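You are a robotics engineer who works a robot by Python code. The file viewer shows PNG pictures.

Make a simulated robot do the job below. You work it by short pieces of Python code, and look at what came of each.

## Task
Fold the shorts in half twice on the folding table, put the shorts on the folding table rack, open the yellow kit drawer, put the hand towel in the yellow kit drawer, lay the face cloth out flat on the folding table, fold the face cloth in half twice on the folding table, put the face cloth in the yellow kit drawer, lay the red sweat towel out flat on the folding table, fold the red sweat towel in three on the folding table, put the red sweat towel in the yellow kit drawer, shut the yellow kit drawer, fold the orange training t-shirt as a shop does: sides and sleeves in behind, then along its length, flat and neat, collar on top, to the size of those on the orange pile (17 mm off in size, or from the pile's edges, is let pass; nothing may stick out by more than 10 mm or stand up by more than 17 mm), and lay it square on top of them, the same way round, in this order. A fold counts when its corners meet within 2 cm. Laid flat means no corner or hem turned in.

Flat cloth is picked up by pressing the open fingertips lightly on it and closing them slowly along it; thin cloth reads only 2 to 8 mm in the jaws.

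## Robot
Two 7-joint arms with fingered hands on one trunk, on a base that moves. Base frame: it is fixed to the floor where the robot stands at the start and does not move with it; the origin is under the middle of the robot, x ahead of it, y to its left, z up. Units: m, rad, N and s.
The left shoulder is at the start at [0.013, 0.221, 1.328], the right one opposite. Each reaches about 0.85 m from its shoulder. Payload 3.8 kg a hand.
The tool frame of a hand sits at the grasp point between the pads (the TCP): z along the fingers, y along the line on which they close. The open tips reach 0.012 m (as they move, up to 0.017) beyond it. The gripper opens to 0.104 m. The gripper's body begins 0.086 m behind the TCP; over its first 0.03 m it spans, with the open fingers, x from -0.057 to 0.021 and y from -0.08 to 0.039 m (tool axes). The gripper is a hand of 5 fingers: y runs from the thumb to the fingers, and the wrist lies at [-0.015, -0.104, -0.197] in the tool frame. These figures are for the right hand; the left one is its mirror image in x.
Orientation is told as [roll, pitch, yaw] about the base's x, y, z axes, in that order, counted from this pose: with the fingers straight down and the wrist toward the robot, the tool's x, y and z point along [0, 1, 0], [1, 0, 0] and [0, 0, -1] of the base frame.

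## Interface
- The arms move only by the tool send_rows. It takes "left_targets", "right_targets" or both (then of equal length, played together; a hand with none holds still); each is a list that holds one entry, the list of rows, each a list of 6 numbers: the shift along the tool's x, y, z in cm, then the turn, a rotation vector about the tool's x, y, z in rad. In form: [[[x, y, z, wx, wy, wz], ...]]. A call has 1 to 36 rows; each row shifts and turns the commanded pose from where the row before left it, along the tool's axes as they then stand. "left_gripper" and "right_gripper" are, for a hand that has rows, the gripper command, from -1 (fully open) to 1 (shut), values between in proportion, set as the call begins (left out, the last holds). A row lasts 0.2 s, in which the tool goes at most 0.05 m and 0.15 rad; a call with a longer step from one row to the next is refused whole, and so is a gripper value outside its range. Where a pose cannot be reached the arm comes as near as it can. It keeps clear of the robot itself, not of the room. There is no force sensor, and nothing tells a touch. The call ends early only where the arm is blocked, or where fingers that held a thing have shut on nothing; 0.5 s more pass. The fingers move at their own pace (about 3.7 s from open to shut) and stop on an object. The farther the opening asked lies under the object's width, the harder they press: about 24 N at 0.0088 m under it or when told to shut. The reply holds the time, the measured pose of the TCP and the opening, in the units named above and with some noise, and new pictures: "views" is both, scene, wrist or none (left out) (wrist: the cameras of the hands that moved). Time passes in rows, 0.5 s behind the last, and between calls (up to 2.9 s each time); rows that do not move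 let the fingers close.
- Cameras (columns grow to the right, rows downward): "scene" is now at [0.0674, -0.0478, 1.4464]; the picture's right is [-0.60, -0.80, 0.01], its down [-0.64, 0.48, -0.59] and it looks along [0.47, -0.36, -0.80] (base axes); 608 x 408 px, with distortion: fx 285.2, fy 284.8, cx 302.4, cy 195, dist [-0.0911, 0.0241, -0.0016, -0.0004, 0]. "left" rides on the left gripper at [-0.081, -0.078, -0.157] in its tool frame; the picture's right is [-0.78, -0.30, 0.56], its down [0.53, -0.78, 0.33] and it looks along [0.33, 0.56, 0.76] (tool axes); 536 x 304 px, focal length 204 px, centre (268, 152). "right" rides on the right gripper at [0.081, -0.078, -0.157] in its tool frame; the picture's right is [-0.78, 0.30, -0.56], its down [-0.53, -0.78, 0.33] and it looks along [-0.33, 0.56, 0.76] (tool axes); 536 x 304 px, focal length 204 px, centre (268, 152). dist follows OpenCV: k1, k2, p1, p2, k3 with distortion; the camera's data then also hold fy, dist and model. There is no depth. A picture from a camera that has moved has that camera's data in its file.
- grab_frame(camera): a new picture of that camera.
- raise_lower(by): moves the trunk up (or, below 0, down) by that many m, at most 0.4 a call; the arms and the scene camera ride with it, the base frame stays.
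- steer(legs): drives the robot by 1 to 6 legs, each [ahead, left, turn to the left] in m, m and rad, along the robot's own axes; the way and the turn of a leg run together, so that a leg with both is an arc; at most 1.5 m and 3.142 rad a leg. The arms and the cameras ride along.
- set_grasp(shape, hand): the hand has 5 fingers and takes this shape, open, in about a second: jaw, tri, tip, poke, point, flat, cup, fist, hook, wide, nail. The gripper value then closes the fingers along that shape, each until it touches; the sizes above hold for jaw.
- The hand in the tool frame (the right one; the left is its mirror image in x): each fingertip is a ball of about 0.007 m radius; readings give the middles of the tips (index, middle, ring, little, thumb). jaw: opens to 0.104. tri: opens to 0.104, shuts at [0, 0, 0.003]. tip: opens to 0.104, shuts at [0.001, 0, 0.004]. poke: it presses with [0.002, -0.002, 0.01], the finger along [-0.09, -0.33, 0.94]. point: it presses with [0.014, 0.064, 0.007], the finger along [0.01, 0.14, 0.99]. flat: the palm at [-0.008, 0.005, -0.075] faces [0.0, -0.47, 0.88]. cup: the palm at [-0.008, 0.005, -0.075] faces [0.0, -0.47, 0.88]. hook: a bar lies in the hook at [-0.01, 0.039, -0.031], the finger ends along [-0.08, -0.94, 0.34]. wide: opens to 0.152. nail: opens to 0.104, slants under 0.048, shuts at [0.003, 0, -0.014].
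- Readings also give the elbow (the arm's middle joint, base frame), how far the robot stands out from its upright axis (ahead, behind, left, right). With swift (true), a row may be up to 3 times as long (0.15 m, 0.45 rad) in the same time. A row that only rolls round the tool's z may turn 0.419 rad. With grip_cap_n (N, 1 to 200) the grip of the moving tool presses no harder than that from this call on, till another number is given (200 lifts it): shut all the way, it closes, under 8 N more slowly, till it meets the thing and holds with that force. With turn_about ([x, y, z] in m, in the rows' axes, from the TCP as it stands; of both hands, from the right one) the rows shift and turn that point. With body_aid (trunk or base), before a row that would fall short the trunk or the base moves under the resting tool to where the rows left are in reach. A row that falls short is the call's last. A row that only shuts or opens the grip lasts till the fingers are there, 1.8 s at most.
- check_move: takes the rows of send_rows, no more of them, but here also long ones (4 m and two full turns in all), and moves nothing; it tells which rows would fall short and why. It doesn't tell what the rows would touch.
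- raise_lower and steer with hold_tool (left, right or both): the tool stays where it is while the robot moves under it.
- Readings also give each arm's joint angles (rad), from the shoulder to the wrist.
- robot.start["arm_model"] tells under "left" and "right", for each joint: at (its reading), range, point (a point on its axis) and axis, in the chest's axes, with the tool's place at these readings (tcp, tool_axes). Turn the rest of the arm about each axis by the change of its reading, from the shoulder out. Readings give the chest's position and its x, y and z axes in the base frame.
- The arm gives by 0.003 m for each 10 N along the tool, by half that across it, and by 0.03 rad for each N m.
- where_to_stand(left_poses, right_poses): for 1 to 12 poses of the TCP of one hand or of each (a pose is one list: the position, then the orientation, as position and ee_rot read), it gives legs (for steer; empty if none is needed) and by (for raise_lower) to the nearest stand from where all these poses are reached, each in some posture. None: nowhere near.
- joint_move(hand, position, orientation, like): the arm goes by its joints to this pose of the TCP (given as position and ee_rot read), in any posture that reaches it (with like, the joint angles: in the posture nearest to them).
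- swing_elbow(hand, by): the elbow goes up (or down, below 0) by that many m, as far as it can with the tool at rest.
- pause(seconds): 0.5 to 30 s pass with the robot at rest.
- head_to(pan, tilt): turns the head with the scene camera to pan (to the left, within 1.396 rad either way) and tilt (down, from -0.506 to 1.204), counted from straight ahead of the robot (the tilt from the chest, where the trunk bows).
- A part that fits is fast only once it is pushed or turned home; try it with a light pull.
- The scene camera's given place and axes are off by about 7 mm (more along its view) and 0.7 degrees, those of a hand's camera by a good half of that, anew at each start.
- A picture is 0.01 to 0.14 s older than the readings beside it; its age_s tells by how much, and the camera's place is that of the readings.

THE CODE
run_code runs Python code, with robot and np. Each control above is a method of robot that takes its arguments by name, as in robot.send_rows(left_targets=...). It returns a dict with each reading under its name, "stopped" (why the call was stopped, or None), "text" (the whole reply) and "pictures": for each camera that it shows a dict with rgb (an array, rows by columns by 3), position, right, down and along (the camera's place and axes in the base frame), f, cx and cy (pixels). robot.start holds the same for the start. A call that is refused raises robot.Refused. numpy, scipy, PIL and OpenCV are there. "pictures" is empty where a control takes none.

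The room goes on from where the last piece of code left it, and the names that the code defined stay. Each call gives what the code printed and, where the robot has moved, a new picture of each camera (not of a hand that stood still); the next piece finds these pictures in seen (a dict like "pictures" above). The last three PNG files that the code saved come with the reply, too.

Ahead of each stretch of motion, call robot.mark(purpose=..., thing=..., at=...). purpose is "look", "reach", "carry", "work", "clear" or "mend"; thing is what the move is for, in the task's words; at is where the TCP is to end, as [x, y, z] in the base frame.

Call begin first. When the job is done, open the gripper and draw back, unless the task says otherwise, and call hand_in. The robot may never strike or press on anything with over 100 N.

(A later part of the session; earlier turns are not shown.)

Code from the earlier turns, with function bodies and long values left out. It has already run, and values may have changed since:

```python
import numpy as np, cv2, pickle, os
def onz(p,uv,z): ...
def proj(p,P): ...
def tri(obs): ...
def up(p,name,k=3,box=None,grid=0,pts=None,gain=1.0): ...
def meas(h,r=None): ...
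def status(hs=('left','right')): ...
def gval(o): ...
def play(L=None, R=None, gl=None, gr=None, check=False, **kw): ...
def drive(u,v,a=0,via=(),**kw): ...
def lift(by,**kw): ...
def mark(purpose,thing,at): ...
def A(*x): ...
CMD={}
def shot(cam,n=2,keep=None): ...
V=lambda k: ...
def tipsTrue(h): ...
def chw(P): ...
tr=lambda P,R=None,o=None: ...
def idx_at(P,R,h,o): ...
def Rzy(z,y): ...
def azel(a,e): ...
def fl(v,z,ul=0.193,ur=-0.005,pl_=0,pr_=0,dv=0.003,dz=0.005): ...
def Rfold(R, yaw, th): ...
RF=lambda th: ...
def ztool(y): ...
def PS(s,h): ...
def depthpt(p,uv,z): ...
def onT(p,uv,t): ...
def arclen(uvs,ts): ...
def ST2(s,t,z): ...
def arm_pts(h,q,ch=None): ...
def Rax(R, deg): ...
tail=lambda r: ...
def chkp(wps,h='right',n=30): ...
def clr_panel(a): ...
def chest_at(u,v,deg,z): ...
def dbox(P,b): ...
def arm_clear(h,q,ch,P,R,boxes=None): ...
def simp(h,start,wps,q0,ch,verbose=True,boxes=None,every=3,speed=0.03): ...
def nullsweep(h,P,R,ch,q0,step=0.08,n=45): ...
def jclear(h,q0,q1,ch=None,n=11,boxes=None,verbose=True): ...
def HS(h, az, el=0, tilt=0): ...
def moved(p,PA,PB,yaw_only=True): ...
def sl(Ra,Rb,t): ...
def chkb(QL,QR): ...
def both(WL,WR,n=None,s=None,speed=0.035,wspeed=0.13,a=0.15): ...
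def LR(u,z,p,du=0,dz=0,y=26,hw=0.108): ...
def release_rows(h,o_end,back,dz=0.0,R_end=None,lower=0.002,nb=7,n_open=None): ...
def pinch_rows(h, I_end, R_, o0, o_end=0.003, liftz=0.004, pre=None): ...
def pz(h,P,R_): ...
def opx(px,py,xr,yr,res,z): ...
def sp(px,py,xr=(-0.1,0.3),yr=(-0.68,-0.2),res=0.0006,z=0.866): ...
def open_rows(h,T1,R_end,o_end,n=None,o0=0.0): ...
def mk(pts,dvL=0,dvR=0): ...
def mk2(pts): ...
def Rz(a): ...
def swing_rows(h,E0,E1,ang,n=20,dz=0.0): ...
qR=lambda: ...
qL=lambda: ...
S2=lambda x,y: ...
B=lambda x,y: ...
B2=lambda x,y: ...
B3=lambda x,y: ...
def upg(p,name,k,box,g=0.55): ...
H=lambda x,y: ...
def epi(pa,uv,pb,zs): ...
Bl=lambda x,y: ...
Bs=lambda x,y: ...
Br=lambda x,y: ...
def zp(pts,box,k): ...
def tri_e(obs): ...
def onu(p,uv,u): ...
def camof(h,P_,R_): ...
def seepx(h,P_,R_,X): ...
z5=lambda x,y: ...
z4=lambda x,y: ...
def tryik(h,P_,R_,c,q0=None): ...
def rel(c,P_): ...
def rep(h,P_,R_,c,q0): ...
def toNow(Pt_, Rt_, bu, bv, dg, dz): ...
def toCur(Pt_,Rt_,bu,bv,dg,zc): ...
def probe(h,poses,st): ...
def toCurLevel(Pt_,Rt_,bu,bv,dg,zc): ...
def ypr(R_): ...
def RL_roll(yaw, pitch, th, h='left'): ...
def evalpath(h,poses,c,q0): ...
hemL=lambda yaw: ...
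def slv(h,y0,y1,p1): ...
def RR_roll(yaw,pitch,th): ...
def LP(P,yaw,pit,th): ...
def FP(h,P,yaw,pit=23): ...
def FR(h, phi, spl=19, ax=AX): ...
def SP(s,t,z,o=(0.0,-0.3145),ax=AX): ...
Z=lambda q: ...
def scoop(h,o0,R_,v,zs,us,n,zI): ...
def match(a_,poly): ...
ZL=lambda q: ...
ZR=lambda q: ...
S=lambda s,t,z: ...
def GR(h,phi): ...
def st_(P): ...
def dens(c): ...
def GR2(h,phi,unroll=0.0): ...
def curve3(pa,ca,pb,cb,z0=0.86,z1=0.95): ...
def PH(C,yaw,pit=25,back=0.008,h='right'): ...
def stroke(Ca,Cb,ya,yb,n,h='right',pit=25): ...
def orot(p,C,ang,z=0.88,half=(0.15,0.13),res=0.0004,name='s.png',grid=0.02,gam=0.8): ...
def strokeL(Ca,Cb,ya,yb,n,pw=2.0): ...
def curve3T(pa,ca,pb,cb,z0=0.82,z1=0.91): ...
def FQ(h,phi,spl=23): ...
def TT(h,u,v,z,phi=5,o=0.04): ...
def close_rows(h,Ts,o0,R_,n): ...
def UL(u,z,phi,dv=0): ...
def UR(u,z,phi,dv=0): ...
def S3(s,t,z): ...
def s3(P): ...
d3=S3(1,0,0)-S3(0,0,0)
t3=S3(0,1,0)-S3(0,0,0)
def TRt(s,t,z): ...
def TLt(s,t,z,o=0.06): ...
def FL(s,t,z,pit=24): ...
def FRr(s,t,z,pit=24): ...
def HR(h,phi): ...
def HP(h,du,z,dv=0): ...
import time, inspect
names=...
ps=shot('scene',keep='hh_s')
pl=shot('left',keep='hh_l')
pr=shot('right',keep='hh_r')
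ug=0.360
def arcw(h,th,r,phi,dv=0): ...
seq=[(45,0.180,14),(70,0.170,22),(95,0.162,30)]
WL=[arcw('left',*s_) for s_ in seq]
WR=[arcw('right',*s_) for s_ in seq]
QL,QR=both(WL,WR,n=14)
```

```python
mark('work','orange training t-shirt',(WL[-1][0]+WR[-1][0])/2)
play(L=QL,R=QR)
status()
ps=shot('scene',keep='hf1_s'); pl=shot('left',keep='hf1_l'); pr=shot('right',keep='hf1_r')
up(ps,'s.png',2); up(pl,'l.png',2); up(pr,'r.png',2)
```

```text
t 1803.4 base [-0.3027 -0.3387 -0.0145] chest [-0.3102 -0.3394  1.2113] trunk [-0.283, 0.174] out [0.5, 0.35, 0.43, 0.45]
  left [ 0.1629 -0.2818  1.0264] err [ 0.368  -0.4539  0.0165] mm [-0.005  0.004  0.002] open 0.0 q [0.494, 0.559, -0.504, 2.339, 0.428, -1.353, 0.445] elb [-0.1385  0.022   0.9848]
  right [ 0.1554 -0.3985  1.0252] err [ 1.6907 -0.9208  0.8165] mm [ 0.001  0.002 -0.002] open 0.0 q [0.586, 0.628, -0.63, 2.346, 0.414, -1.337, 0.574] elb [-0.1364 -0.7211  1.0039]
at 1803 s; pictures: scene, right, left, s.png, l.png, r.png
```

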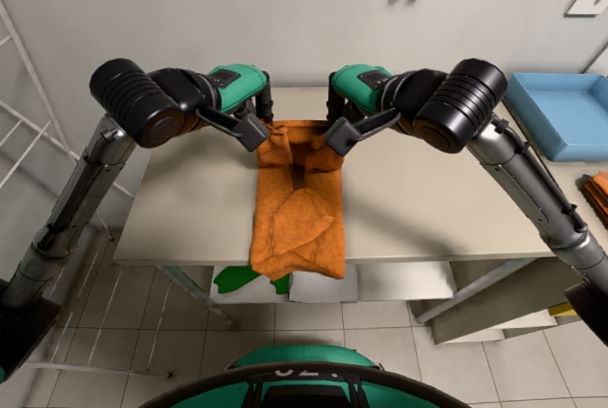

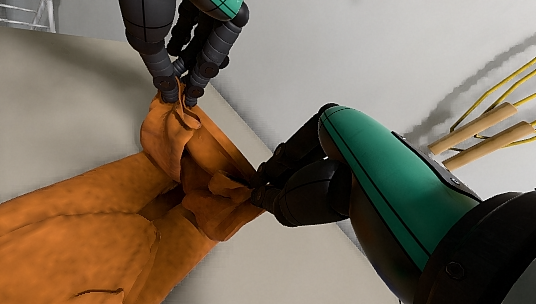

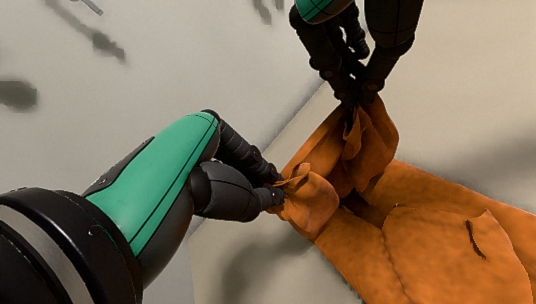

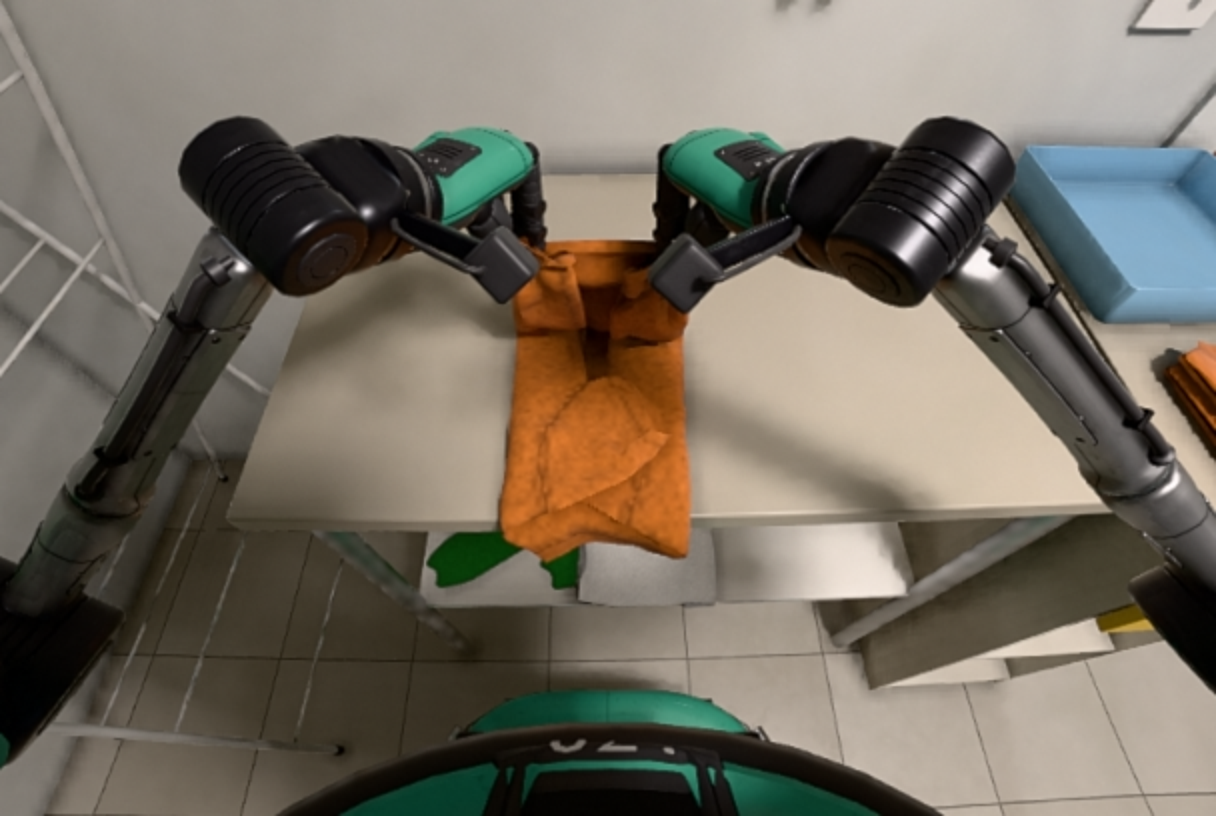

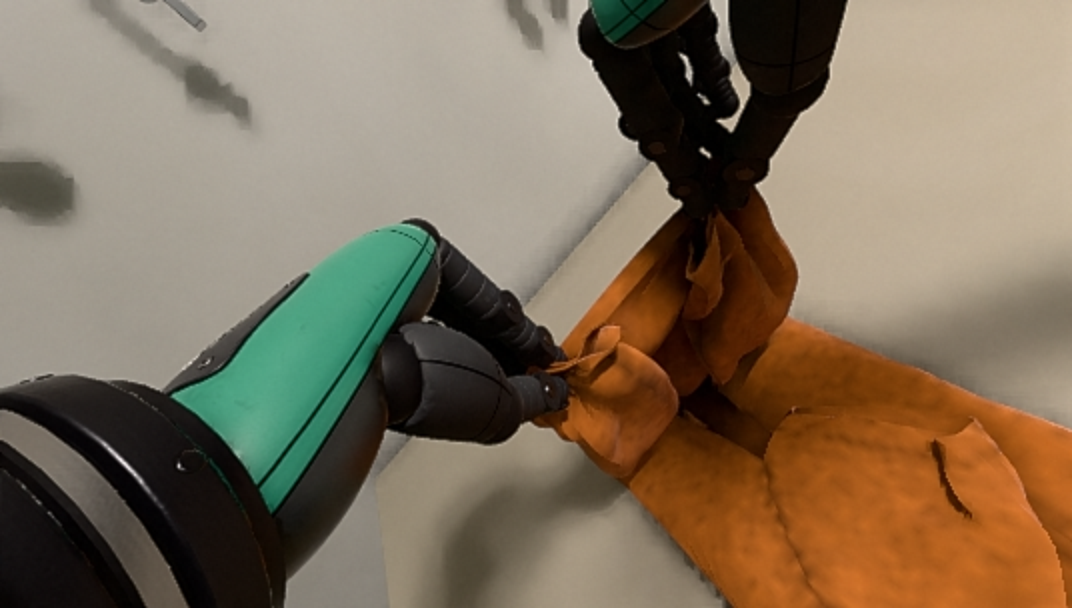

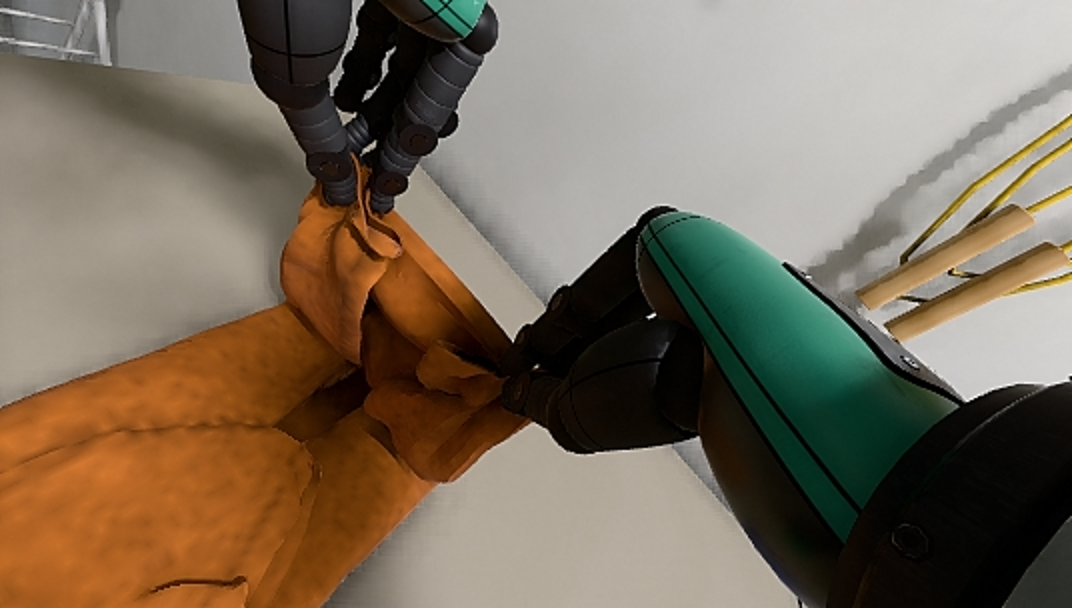

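```python
mark('work','orange training t-shirt',(meas('left')[0]+meas('right')[0])/2)
drive(-0.39,-0.338,-1.0,hold_tool='both')
lift(0.08,hold_tool='both')
status()
for h in ('left','right'): print(h,np.round(meas(h)[0],4),np.round(CMD[h][0],4))
ps=shot('scene',keep='hf2_s')
up(ps,'s.png',2)
```

```text
t 1807.8 base [-0.3922 -0.3421 -0.0195] chest [-0.4131 -0.3388  1.2927] trunk [-0.363, 0.094] out [0.59, 0.39, 0.42, 0.43]
  left [ 0.1634 -0.281   1.0256] err [0. 0. 0.] mm [0. 0. 0.] open 0.0 q [0.499, 0.476, -0.578, 1.881, 0.424, -1.009, 0.293] elb [-0.2235 -0.0007  1.0657]
  right [ 0.1557 -0.3966  1.0236] err [0. 0. 0.] mm [0. 0. 0.] open 0.0 q [0.578, 0.522, -0.712, 1.887, 0.391, -0.998, 0.438] elb [-0.2219 -0.6921  1.0801]
left [ 0.1634 -0.281   1.0256] [ 0.1634 -0.281   1.0256]
right [ 0.1557 -0.3966  1.0236] [ 0.1557 -0.3966  1.0236]
at 1808 s; pictures: scene, s.png
```

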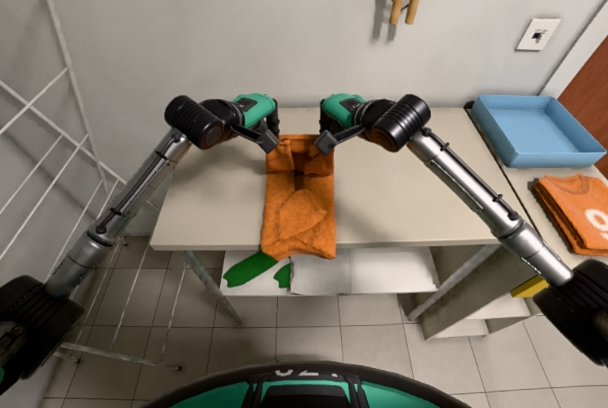

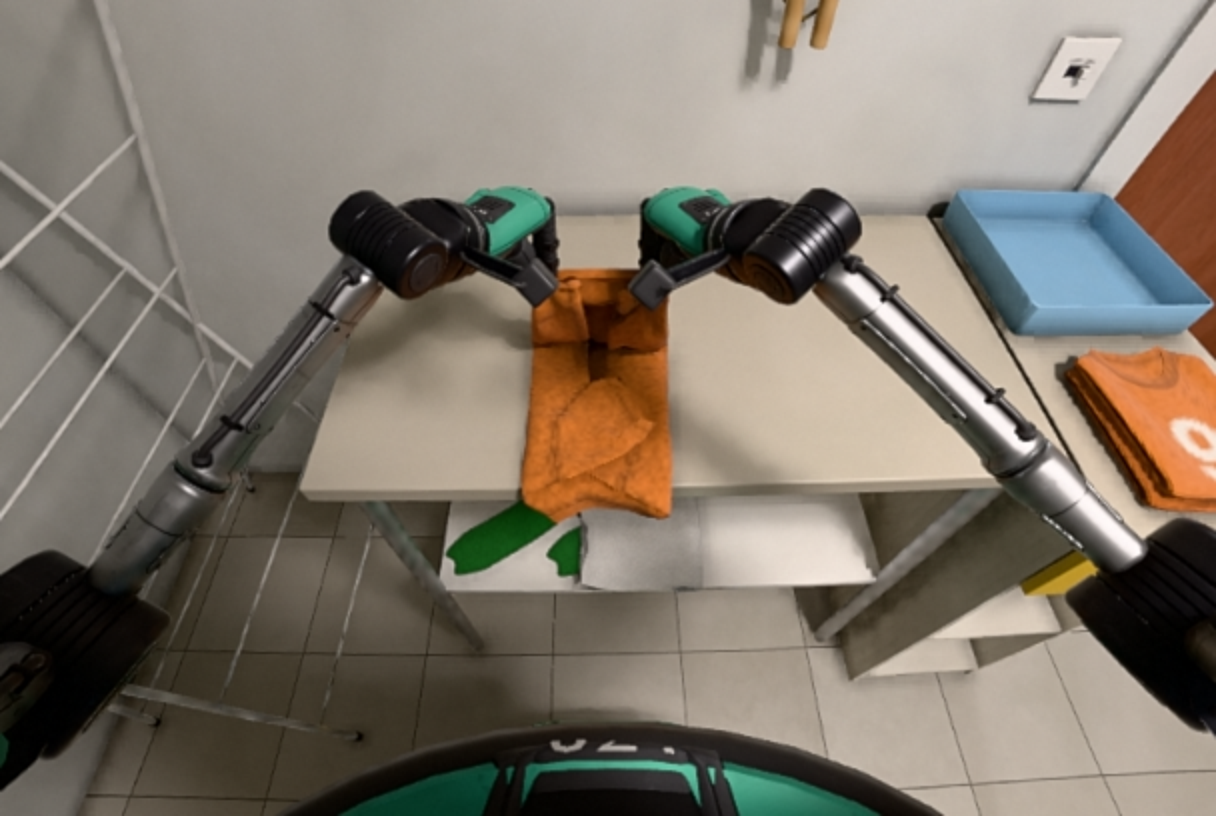

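```python
seq=[(122,0.160,40),(145,0.160,49),(160,0.160,54)]
WL=[arcw('left',*s_) for s_ in seq]; WR=[arcw('right',*s_) for s_ in seq]
QL,QR=both(WL,WR,n=12)
ok=chkb(QL,QR)
print([np.round(w[0],3) for w in WL])
if ok:
    mark('work','orange training t-shirt',(WL[-1][0]+WR[-1][0])/2)
    play(L=QL,R=QR)
    status()
    ps=shot('scene',keep='hf3_s'); pl=shot('left',keep='hf3_l'); pr=shot('right',keep='hf3_r')
    up(ps,'s.png',4,box=(200,130,400,290)); up(pl,'l.png',2); up(pr,'r.png',2)
```

```text
left max step 1.85 0.044
right max step 1.85 0.044
['every row is in reach']
[array([ 0.092, -0.28 ,  1.001]), array([ 0.046, -0.279,  0.957]), array([ 0.026, -0.279,  0.92 ])]
t 1811.0 base [-0.3922 -0.3421 -0.0195] chest [-0.4131 -0.3388  1.2929] trunk [-0.363, 0.094] out [0.44, 0.39, 0.38, 0.4]
  left [ 0.0266 -0.2786  0.9204] err [0.3399 0.3307 0.6768] mm [ 0.003  0.001 -0.002] open 0.0 q [-0.361, 0.363, -0.419, 2.082, -0.518, -0.248, 0.494] elb [-0.4466 -0.0242  1.025 ]
  right [ 0.0174 -0.3957  0.919 ] err [-0.033  -0.5545  1.2768] mm [-0.001 -0.003  0.   ] open 0.0 q [-0.3, 0.44, -0.546, 2.075, -0.846, -0.34, 0.867] elb [-0.441  -0.6696  1.0271]
at 1811 s; pictures: scene, right, left, s.png, l.png, r.png
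```

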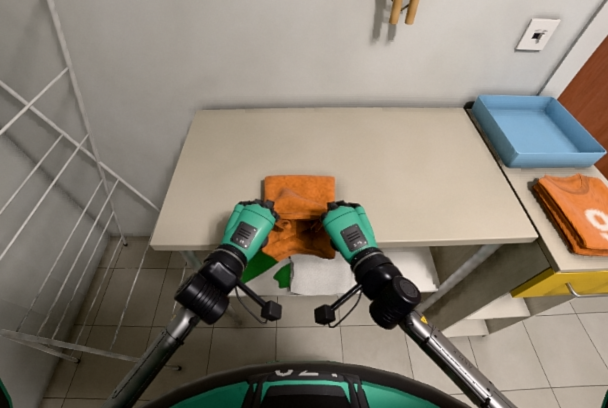

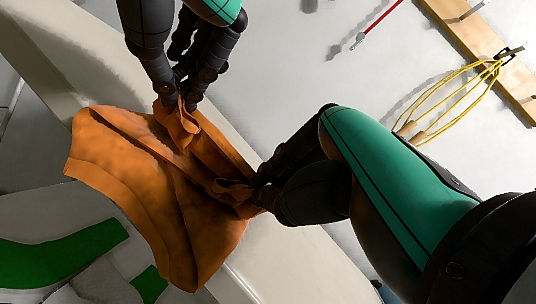

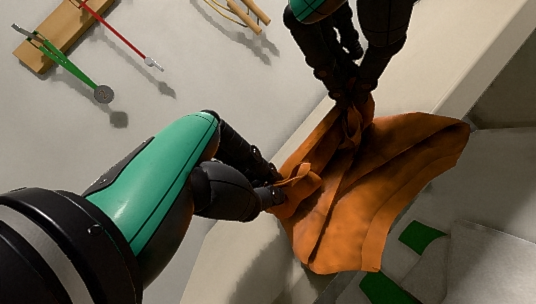

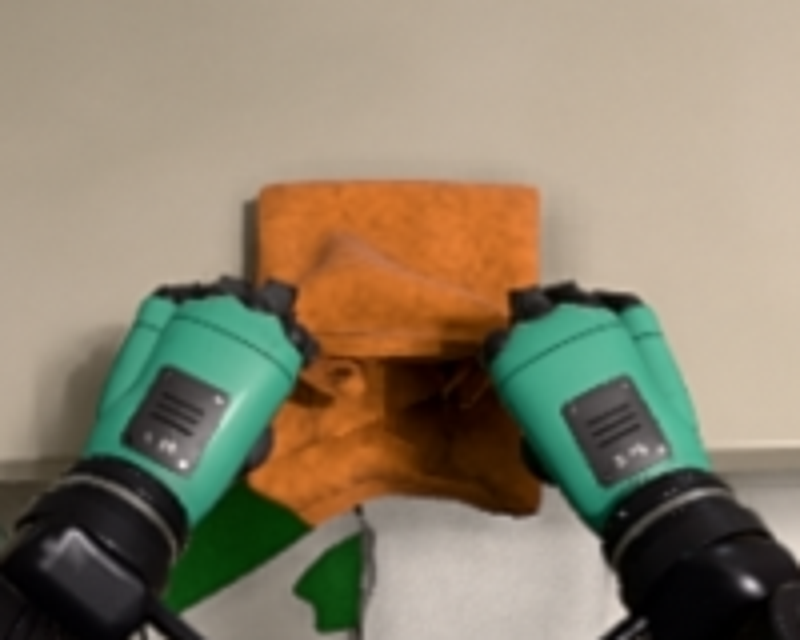

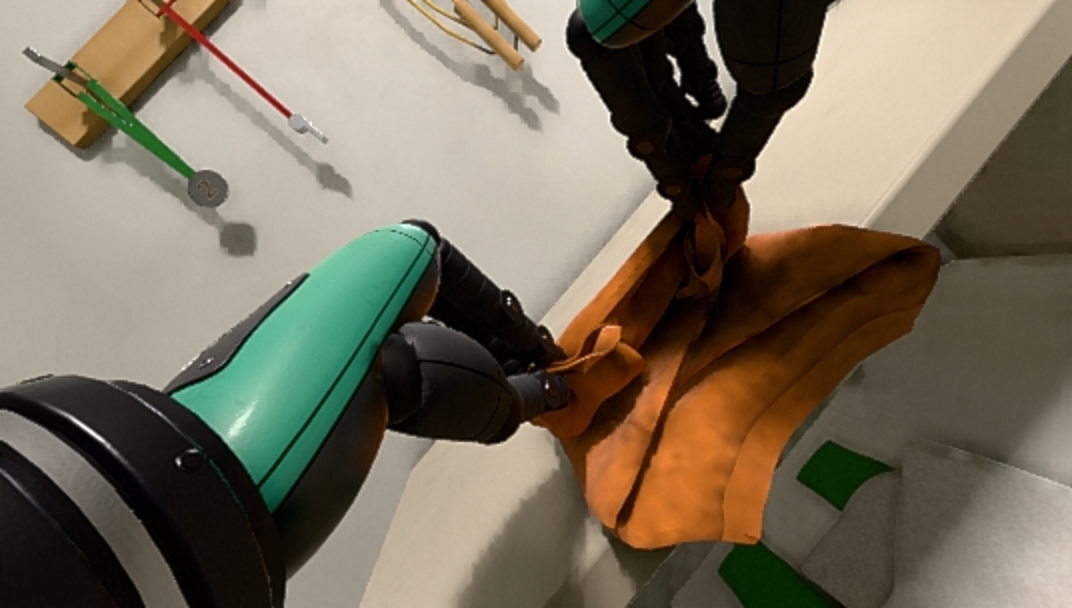

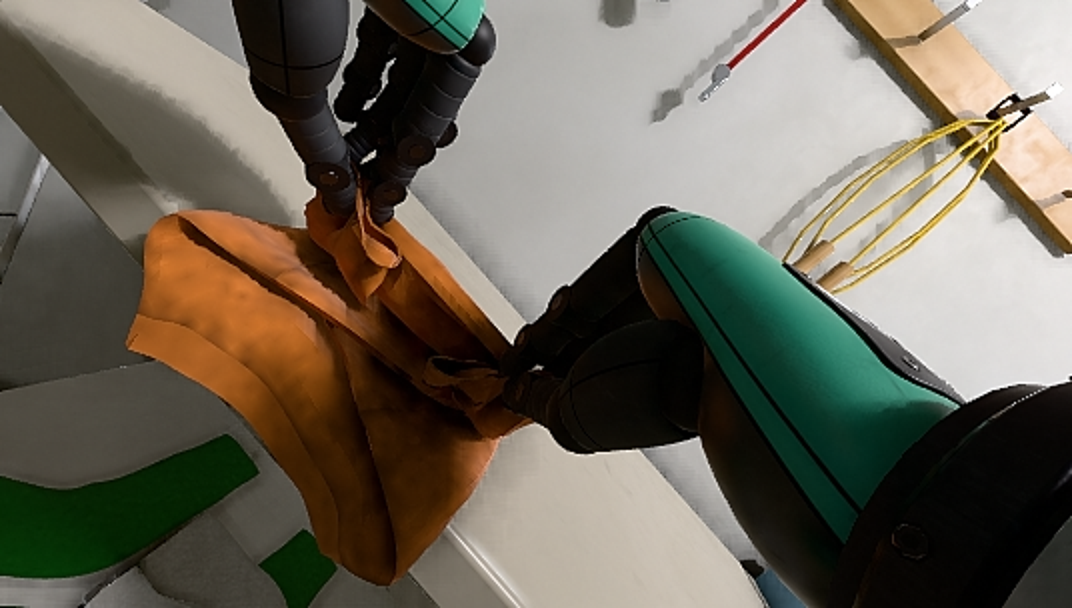

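```python
ps=V('hf3_s')
for z in (0.875,0.885,0.895):
    print(z,[np.round(onz(ps,(200+x/4,130+y/4),z),3) for x,y in ((262,188),(400,181),(538,188),(258,280),(541,280))])
pl=V('hf3_l'); pr=V('hf3_r')
# collar tips, shoulder corners
print('collar L',tri([(pl,(761/2,541/2)),(pr,(126/2,346/2))]))
print('collar R',tri([(pl,(913/2,330/2)),(pr,(320/2,552/2))]))
print('sh L',tri([(pl,(630/2,546/2)),(pr,(160/2,218/2))]))
print('sh R',tri([(pl,(937/2,250/2)),(pr,(390/2,584/2))]))
up(ps,'s.png',6,box=(240,160,360,270),grid=10)
upg(pl,'l.png',4,(240,70,480,290),0.6); upg(pr,'r.png',4,(50,80,290,300),0.6)
```

```text
0.875 [array([ 0.182, -0.253,  0.875]), array([ 0.187, -0.341,  0.875]), array([ 0.179, -0.428,  0.875]), array([ 0.109, -0.255,  0.875]), array([ 0.106, -0.424,  0.875])]
0.885 [array([ 0.174, -0.255,  0.885]), array([ 0.178, -0.341,  0.885]), array([ 0.17 , -0.427,  0.885]), array([ 0.102, -0.257,  0.885]), array([ 0.099, -0.422,  0.885])]
0.895 [array([ 0.165, -0.256,  0.895]), array([ 0.169, -0.341,  0.895]), array([ 0.162, -0.425,  0.895]), array([ 0.094, -0.258,  0.895]), array([ 0.091, -0.421,  0.895])]
collar L (array([-0.0295, -0.2893,  0.8302]), [array([-0.2, -0.3]), array([-0.4,  0.2])])
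collar R (array([-0.0227, -0.3904,  0.8288]), [array([0.3, 0.1]), array([ 0.2, -0.2])])
sh L (array([-0.0171, -0.2555,  0.8615]), [array([-1.6, -1.9]), array([-2.5,  1. ])])
sh R (array([-0.0296, -0.4137,  0.8484]), [array([0.7, 0.2]), array([ 0.5, -0.6])])
at 1811 s; pictures: s.png, l.png, r.png
```

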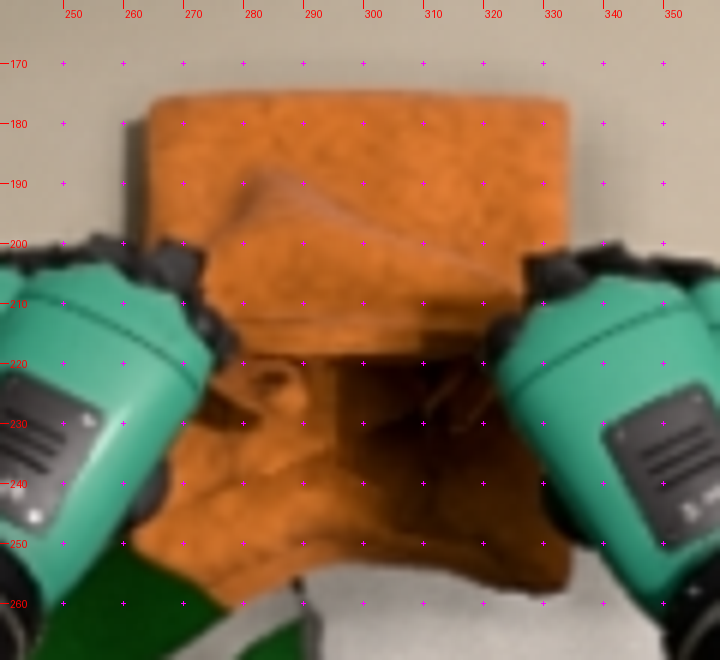

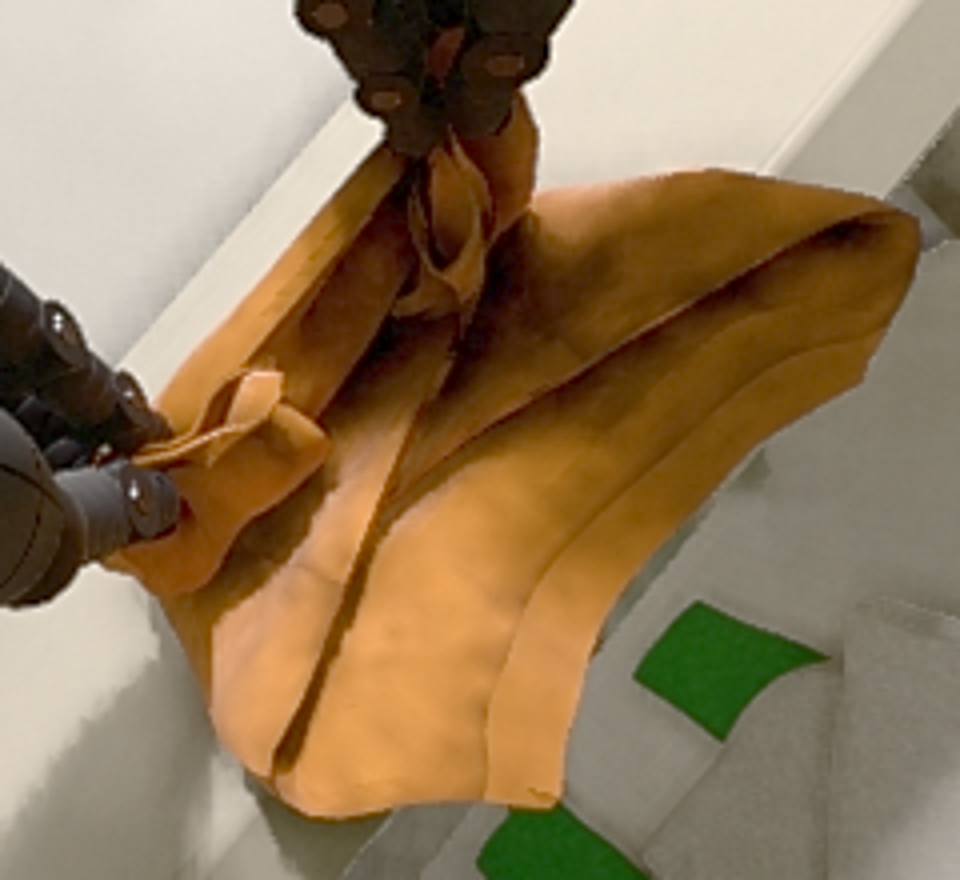

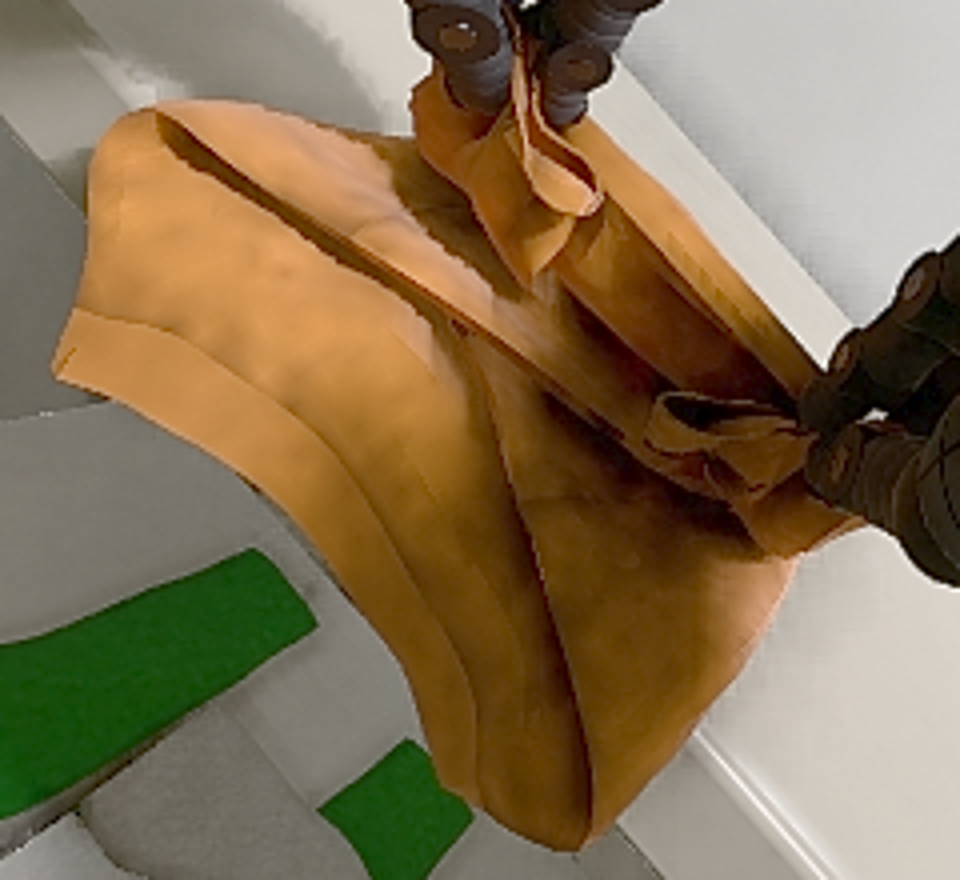

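```python
ps=V('hf3_s')
for z in (0.91,0.92,0.93):
    P=onz(ps,(300,219),z); print(z,np.round(P,3), (np.array(proj(pl,P))-[240,70])*4, (np.array(proj(pr,P))-[50,80])*4)
for h in ('left','right'): print(h,np.round(tipsTrue(h),3))
print('loopL',tri([(pl,(240+270/4,70+385/4)),(pr,(50+595/4,80+210/4))]))
```

```text
0.91 [ 0.031 -0.339  0.91 ] [303.5768 298.6187] [673.1457 271.4833]
0.92 [ 0.025 -0.339  0.92 ] [283.328  270.9186] [694.8321 244.1579]
0.93 [ 0.018 -0.34   0.93 ] [261.3953 240.9149] [718.3391 214.5383]
left [[ 0.029 -0.288  0.918]
 [ 0.034 -0.271  0.92 ]
 [ 0.037 -0.255  0.924]
 [ 0.037 -0.24   0.937]
 [ 0.022 -0.277  0.91 ]]
right [[ 0.021 -0.388  0.919]
 [ 0.027 -0.405  0.921]
 [ 0.029 -0.42   0.926]
 [ 0.028 -0.433  0.939]
 [ 0.016 -0.398  0.915]]
loopL (array([ 0.0258, -0.3174,  0.9057]), [array([-1.2, -1.1]), array([-1.3,  1. ])])
at 1811 s; pictures: none, as the robot has not moved
```

```python
def hw(h,u,z,phi,dv=0): return (HP(h,u-ug,z,dv),HR(h,phi))
WL=[hw('left',0.008,0.905,58),hw('left',0.000,0.895,60)]; WR=[hw('right',0.012,0.905,58),hw('right',0.005,0.895,60)]
QL,QR=both(WL,WR,n=5)
ok=chkb(QL,QR)
print([np.round(w[0],3) for w in WL],[np.round(w[0],3) for w in WR])
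if ok:
    mark('work','orange training t-shirt',(WL[-1][0]+WR[-1][0])/2)
    play(L=QL,R=QR)
    status()
    ps=shot('scene',keep='hf4_s'); pl=shot('left',keep='hf4_l'); pr=shot('right',keep='hf4_r')
    up(ps,'s.png',6,box=(240,160,360,270),grid=10)
    upg(pl,'l.png',4,(240,70,480,290),0.6); upg(pr,'r.png',4,(50,80,290,300),0.6)
```

```text
left max step 0.77 0.027
right max step 0.73 0.027
['every row is in reach']
[array([ 0.013, -0.279,  0.905]), array([ 0.005, -0.279,  0.895])] [array([ 0.008, -0.395,  0.903]), array([ 0.001, -0.395,  0.893])]
t 1812.6 base [-0.3922 -0.3421 -0.0195] chest [-0.4133 -0.3383  1.2928] trunk [-0.363, 0.094] out [0.42, 0.39, 0.34, 0.35]
  left [ 0.0047 -0.2778  0.8955] err [0.0099 0.7939 0.5   ] mm [-0.001  0.006 -0.007] open 0.0 q [-0.517, 0.155, -0.291, 1.988, -0.67, 0.066, 0.421] elb [-0.4937 -0.08    1.0287]
  right [ 0.0004 -0.3957  0.8937] err [-0.4178 -0.7539  0.7   ] mm [-0.002 -0.001  0.001] open 0.0 q [-0.55, -0.009, -0.251, 1.967, -1.216, 0.152, 0.831] elb [-0.5116 -0.548   1.031 ]
at 1813 s; pictures: scene, right, left, s.png, l.png, r.png
```

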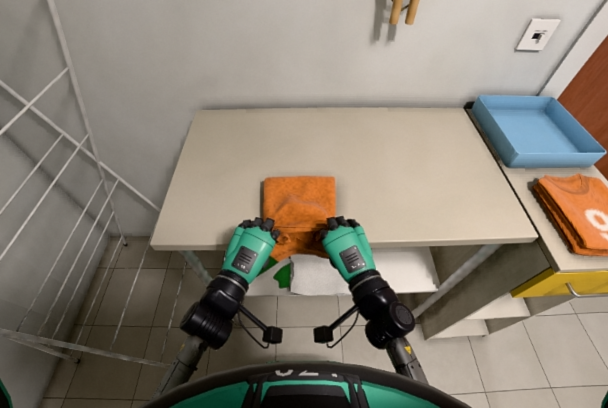

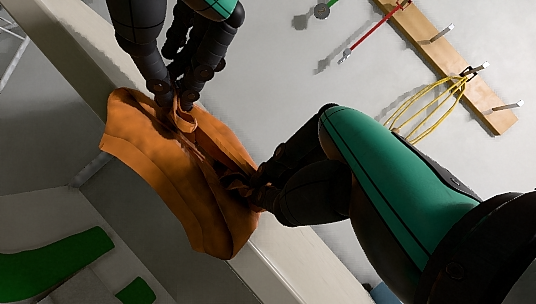

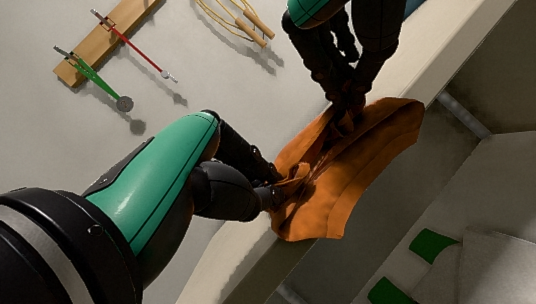

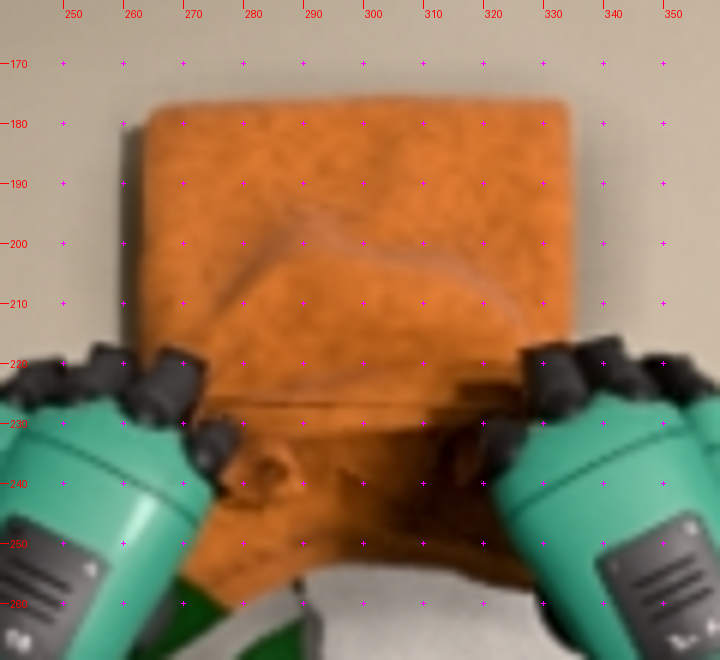

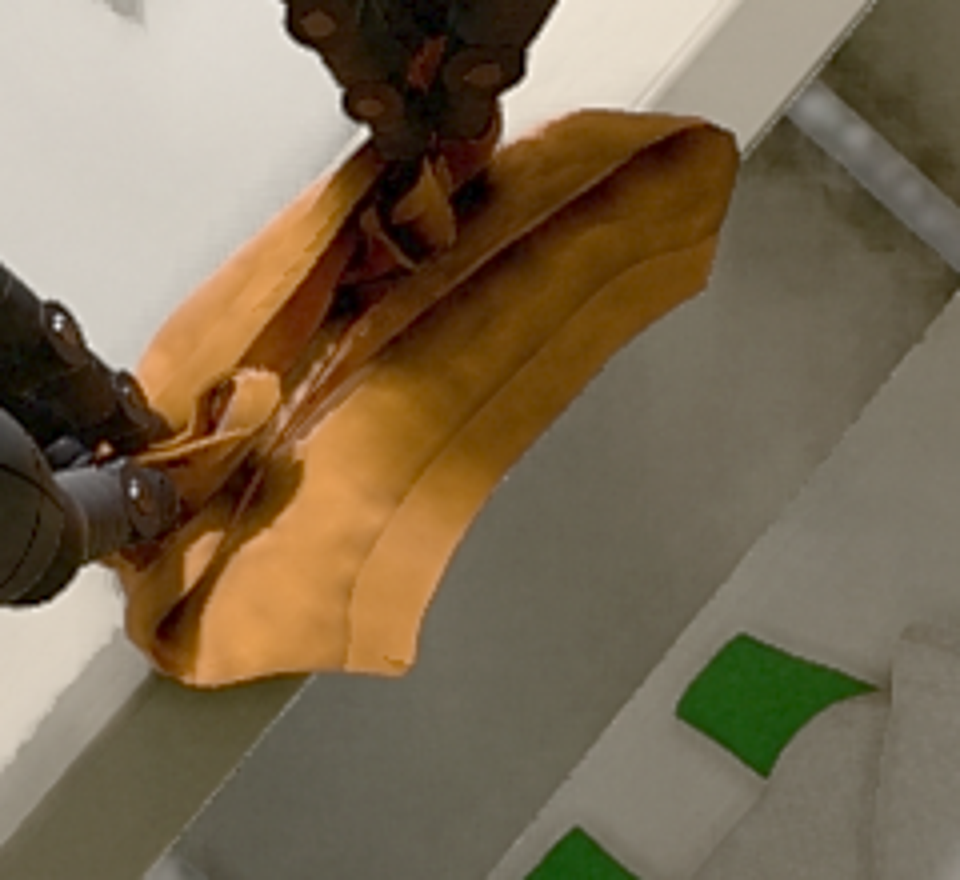

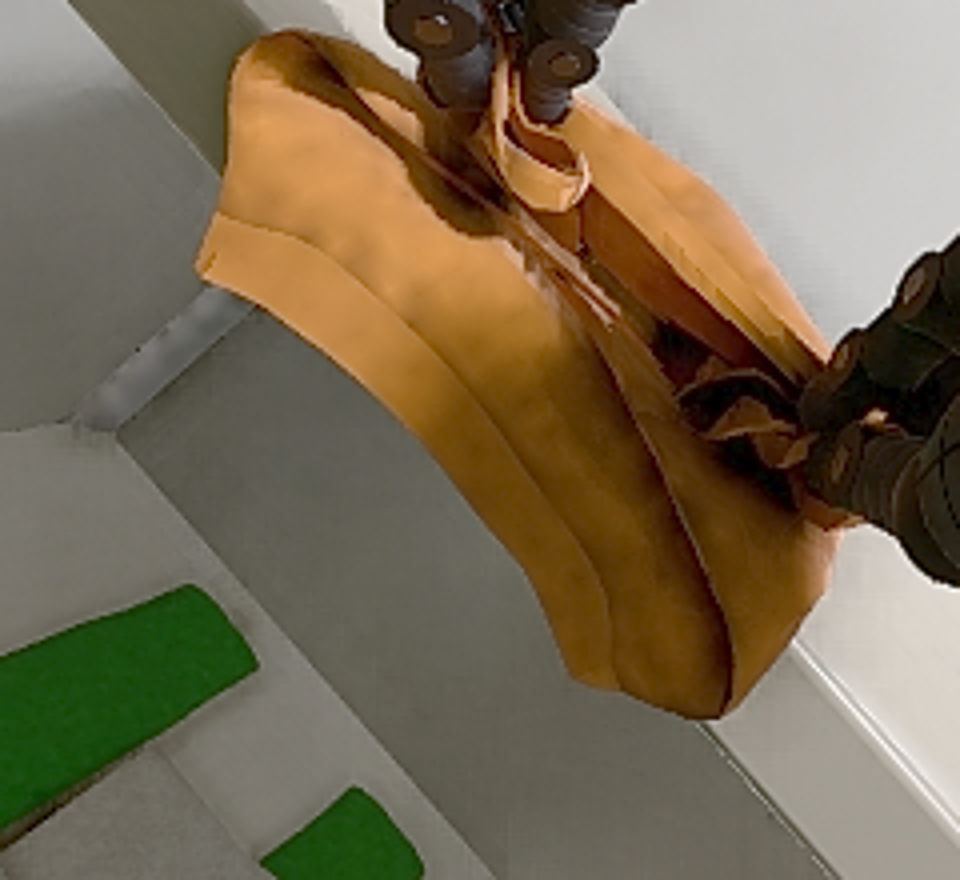

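```python
import dis
QL=open_rows('left',A(-0.004,0,0.001),CMD['left'][1],0.03)
QR=open_rows('right',A(-0.004,0,0.001),CMD['right'][1],0.03)
print(type(QL),len(QL))
for q in QL: print(np.round(q[0],4))
print(np.round(tipsTrue('left'),3)); print(gval(0.03))
```

```text
<class 'list'> 7
[ 0.0051 -0.2792  0.8961]
[ 0.0062 -0.2803  0.8979]
[ 0.0072 -0.2813  0.8997]
[ 0.0082 -0.2824  0.9017]
[ 0.0092 -0.2836  0.9038]
[ 0.0097 -0.2844  0.9054]
[ 0.0091 -0.2844  0.9056]
[[ 0.007 -0.288  0.894]
 [ 0.012 -0.271  0.896]
 [ 0.014 -0.254  0.9  ]
 [ 0.013 -0.239  0.913]
 [ 0.001 -0.276  0.885]]
0.423076923076923
at 1813 s; pictures: none, as the robot has not moved
```

```python
mark('clear','orange training t-shirt',(QL[-1][0]+QR[-1][0])/2)
play(L=QL,R=QR,gl=gval(0.03),gr=gval(0.03))
status()
ps=shot('scene',keep='hf5_s'); pl=shot('left',keep='hf5_l'); pr=shot('right',keep='hf5_r')
up(ps,'s.png',6,box=(240,160,360,270),grid=10)
upg(pl,'l.png',4,(240,70,480,290),0.6); upg(pr,'r.png',4,(50,80,290,300),0.6)
```

```text
t 1814.3 base [-0.3922 -0.3421 -0.0195] chest [-0.4132 -0.3389  1.2928] trunk [-0.363, 0.094] out [0.43, 0.39, 0.34, 0.35]
  left [ 0.0087 -0.2845  0.9058] err [-0.4524 -0.1552  0.2172] mm [ 0.     0.005 -0.005] open 0.0312 q [-0.497, 0.168, -0.319, 2.012, -0.667, 0.019, 0.424] elb [-0.4894 -0.0767  1.027 ]
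  right [ 0.0064 -0.3904  0.9075] err [ 0.6584 -0.0106  1.268 ] mm [ 0.001 -0.002  0.001] open 0.0316 q [-0.508, 0.084, -0.325, 2.0, -1.216, 0.038, 0.895] elb [-0.5016 -0.573   1.026 ]
at 1814 s; pictures: scene, right, left, s.png, l.png, r.png
```

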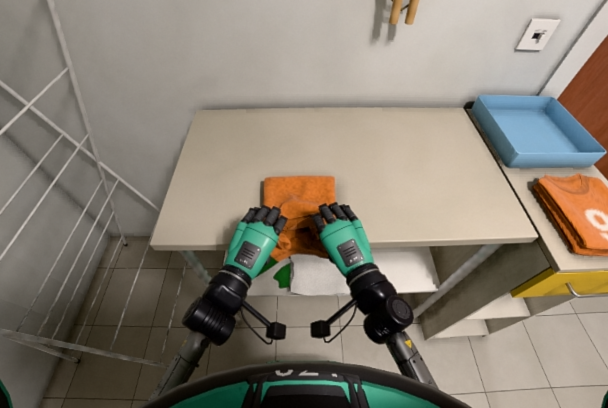

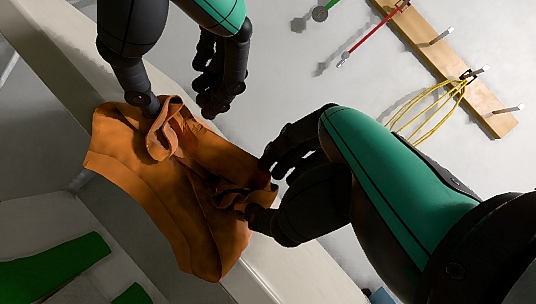

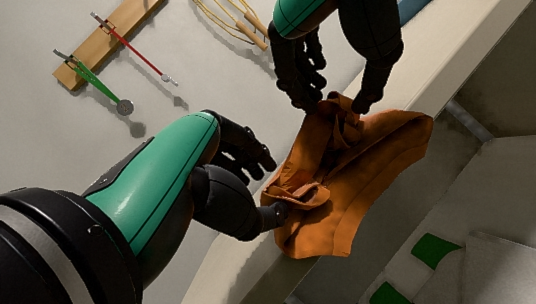

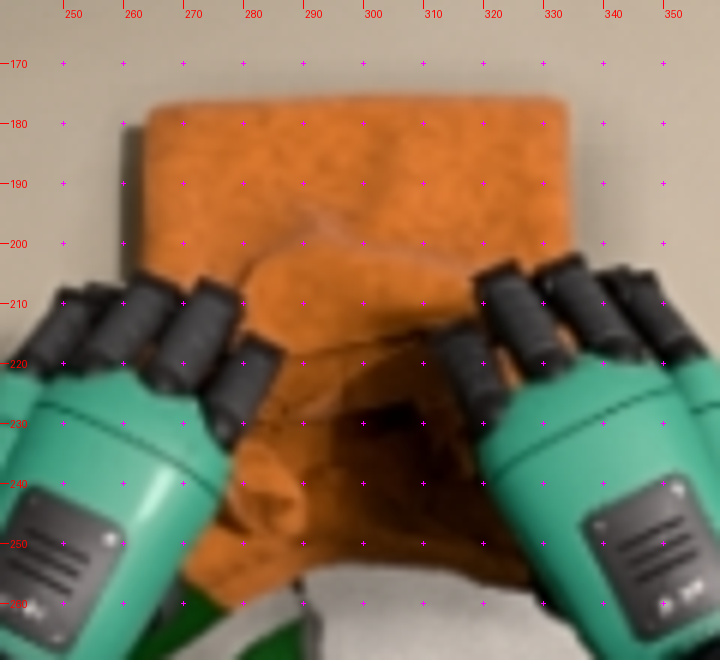

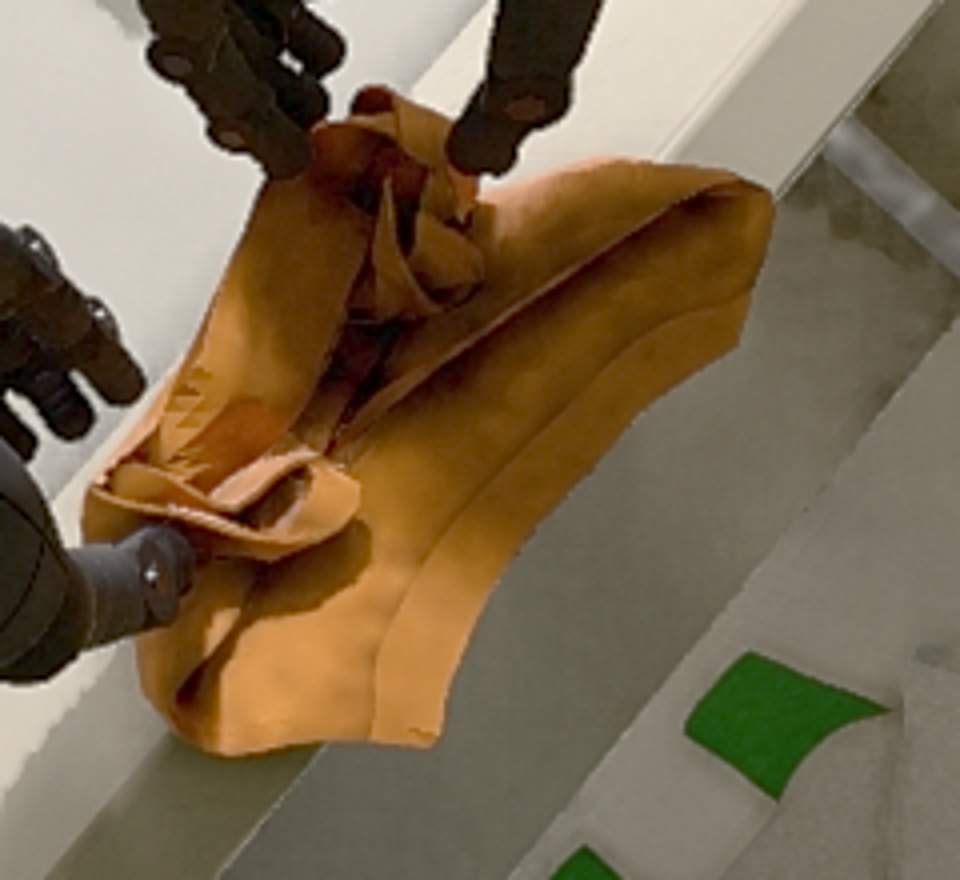

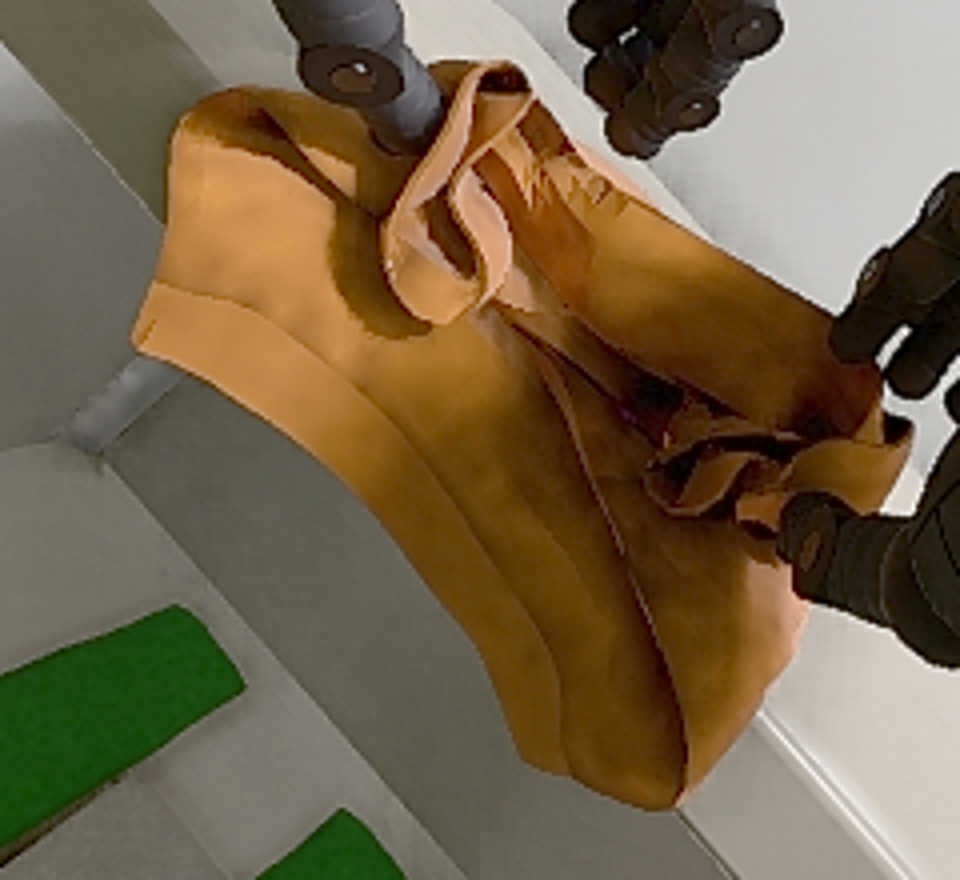

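```python
def sh(h,d,R=None): return (CMD[h][0]+np.array(d), CMD[h][1] if R is None else R)
WL=[sh('left',(-0.022,0.004,0.004)),sh('left',(-0.03,0.012,0.035)),TT('left',-0.005,-0.265,0.945,phi=12,o=0.03)]
WR=[sh('right',(-0.022,-0.004,0.004)),sh('right',(-0.03,-0.012,0.035)),TT('right',-0.005,-0.41,0.945,phi=12,o=0.03)]
QL,QR=both(WL,WR,n=9)
ok=chkb(QL,QR)
if ok:
    mark('clear','orange training t-shirt',(WL[-1][0]+WR[-1][0])/2)
    play(L=QL,R=QR)
    status()
    ps=shot('scene',keep='hf6_s'); pl=shot('left',keep='hf6_l'); pr=shot('right',keep='hf6_r')
    up(ps,'s.png',6,box=(240,160,360,270),grid=10)
    upg(pl,'l.png',4,(240,70,520,300),0.6); upg(pr,'r.png',4,(20,70,300,300),0.6)
```

```text
left max step 2.0 0.068
right max step 2.03 0.068
['every row is in reach']
t 1817.3 base [-0.3922 -0.3421 -0.0195] chest [-0.4133 -0.3387  1.293 ] trunk [-0.363, 0.094] out [0.44, 0.39, 0.43, 0.42]
  left [ 0.0094 -0.2686  0.9649] err [-0.6384  0.618   1.1298] mm [ 0.004 -0.    -0.001] open 0.0312 q [-0.407, 0.52, -0.36, 2.231, -0.293, -0.248, 0.658] elb [-0.4503  0.0189  1.046 ]
  right [ 0.0079 -0.4079  0.9605] err [0.4837 0.6721 0.7541] mm [ 0.002 -0.004 -0.002] open 0.0316 q [-0.358, 0.513, -0.478, 2.213, -0.726, -0.356, 1.059] elb [-0.4529 -0.6907  1.0399]
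at 1817 s; pictures: scene, right, left, s.png, l.png, r.png
```

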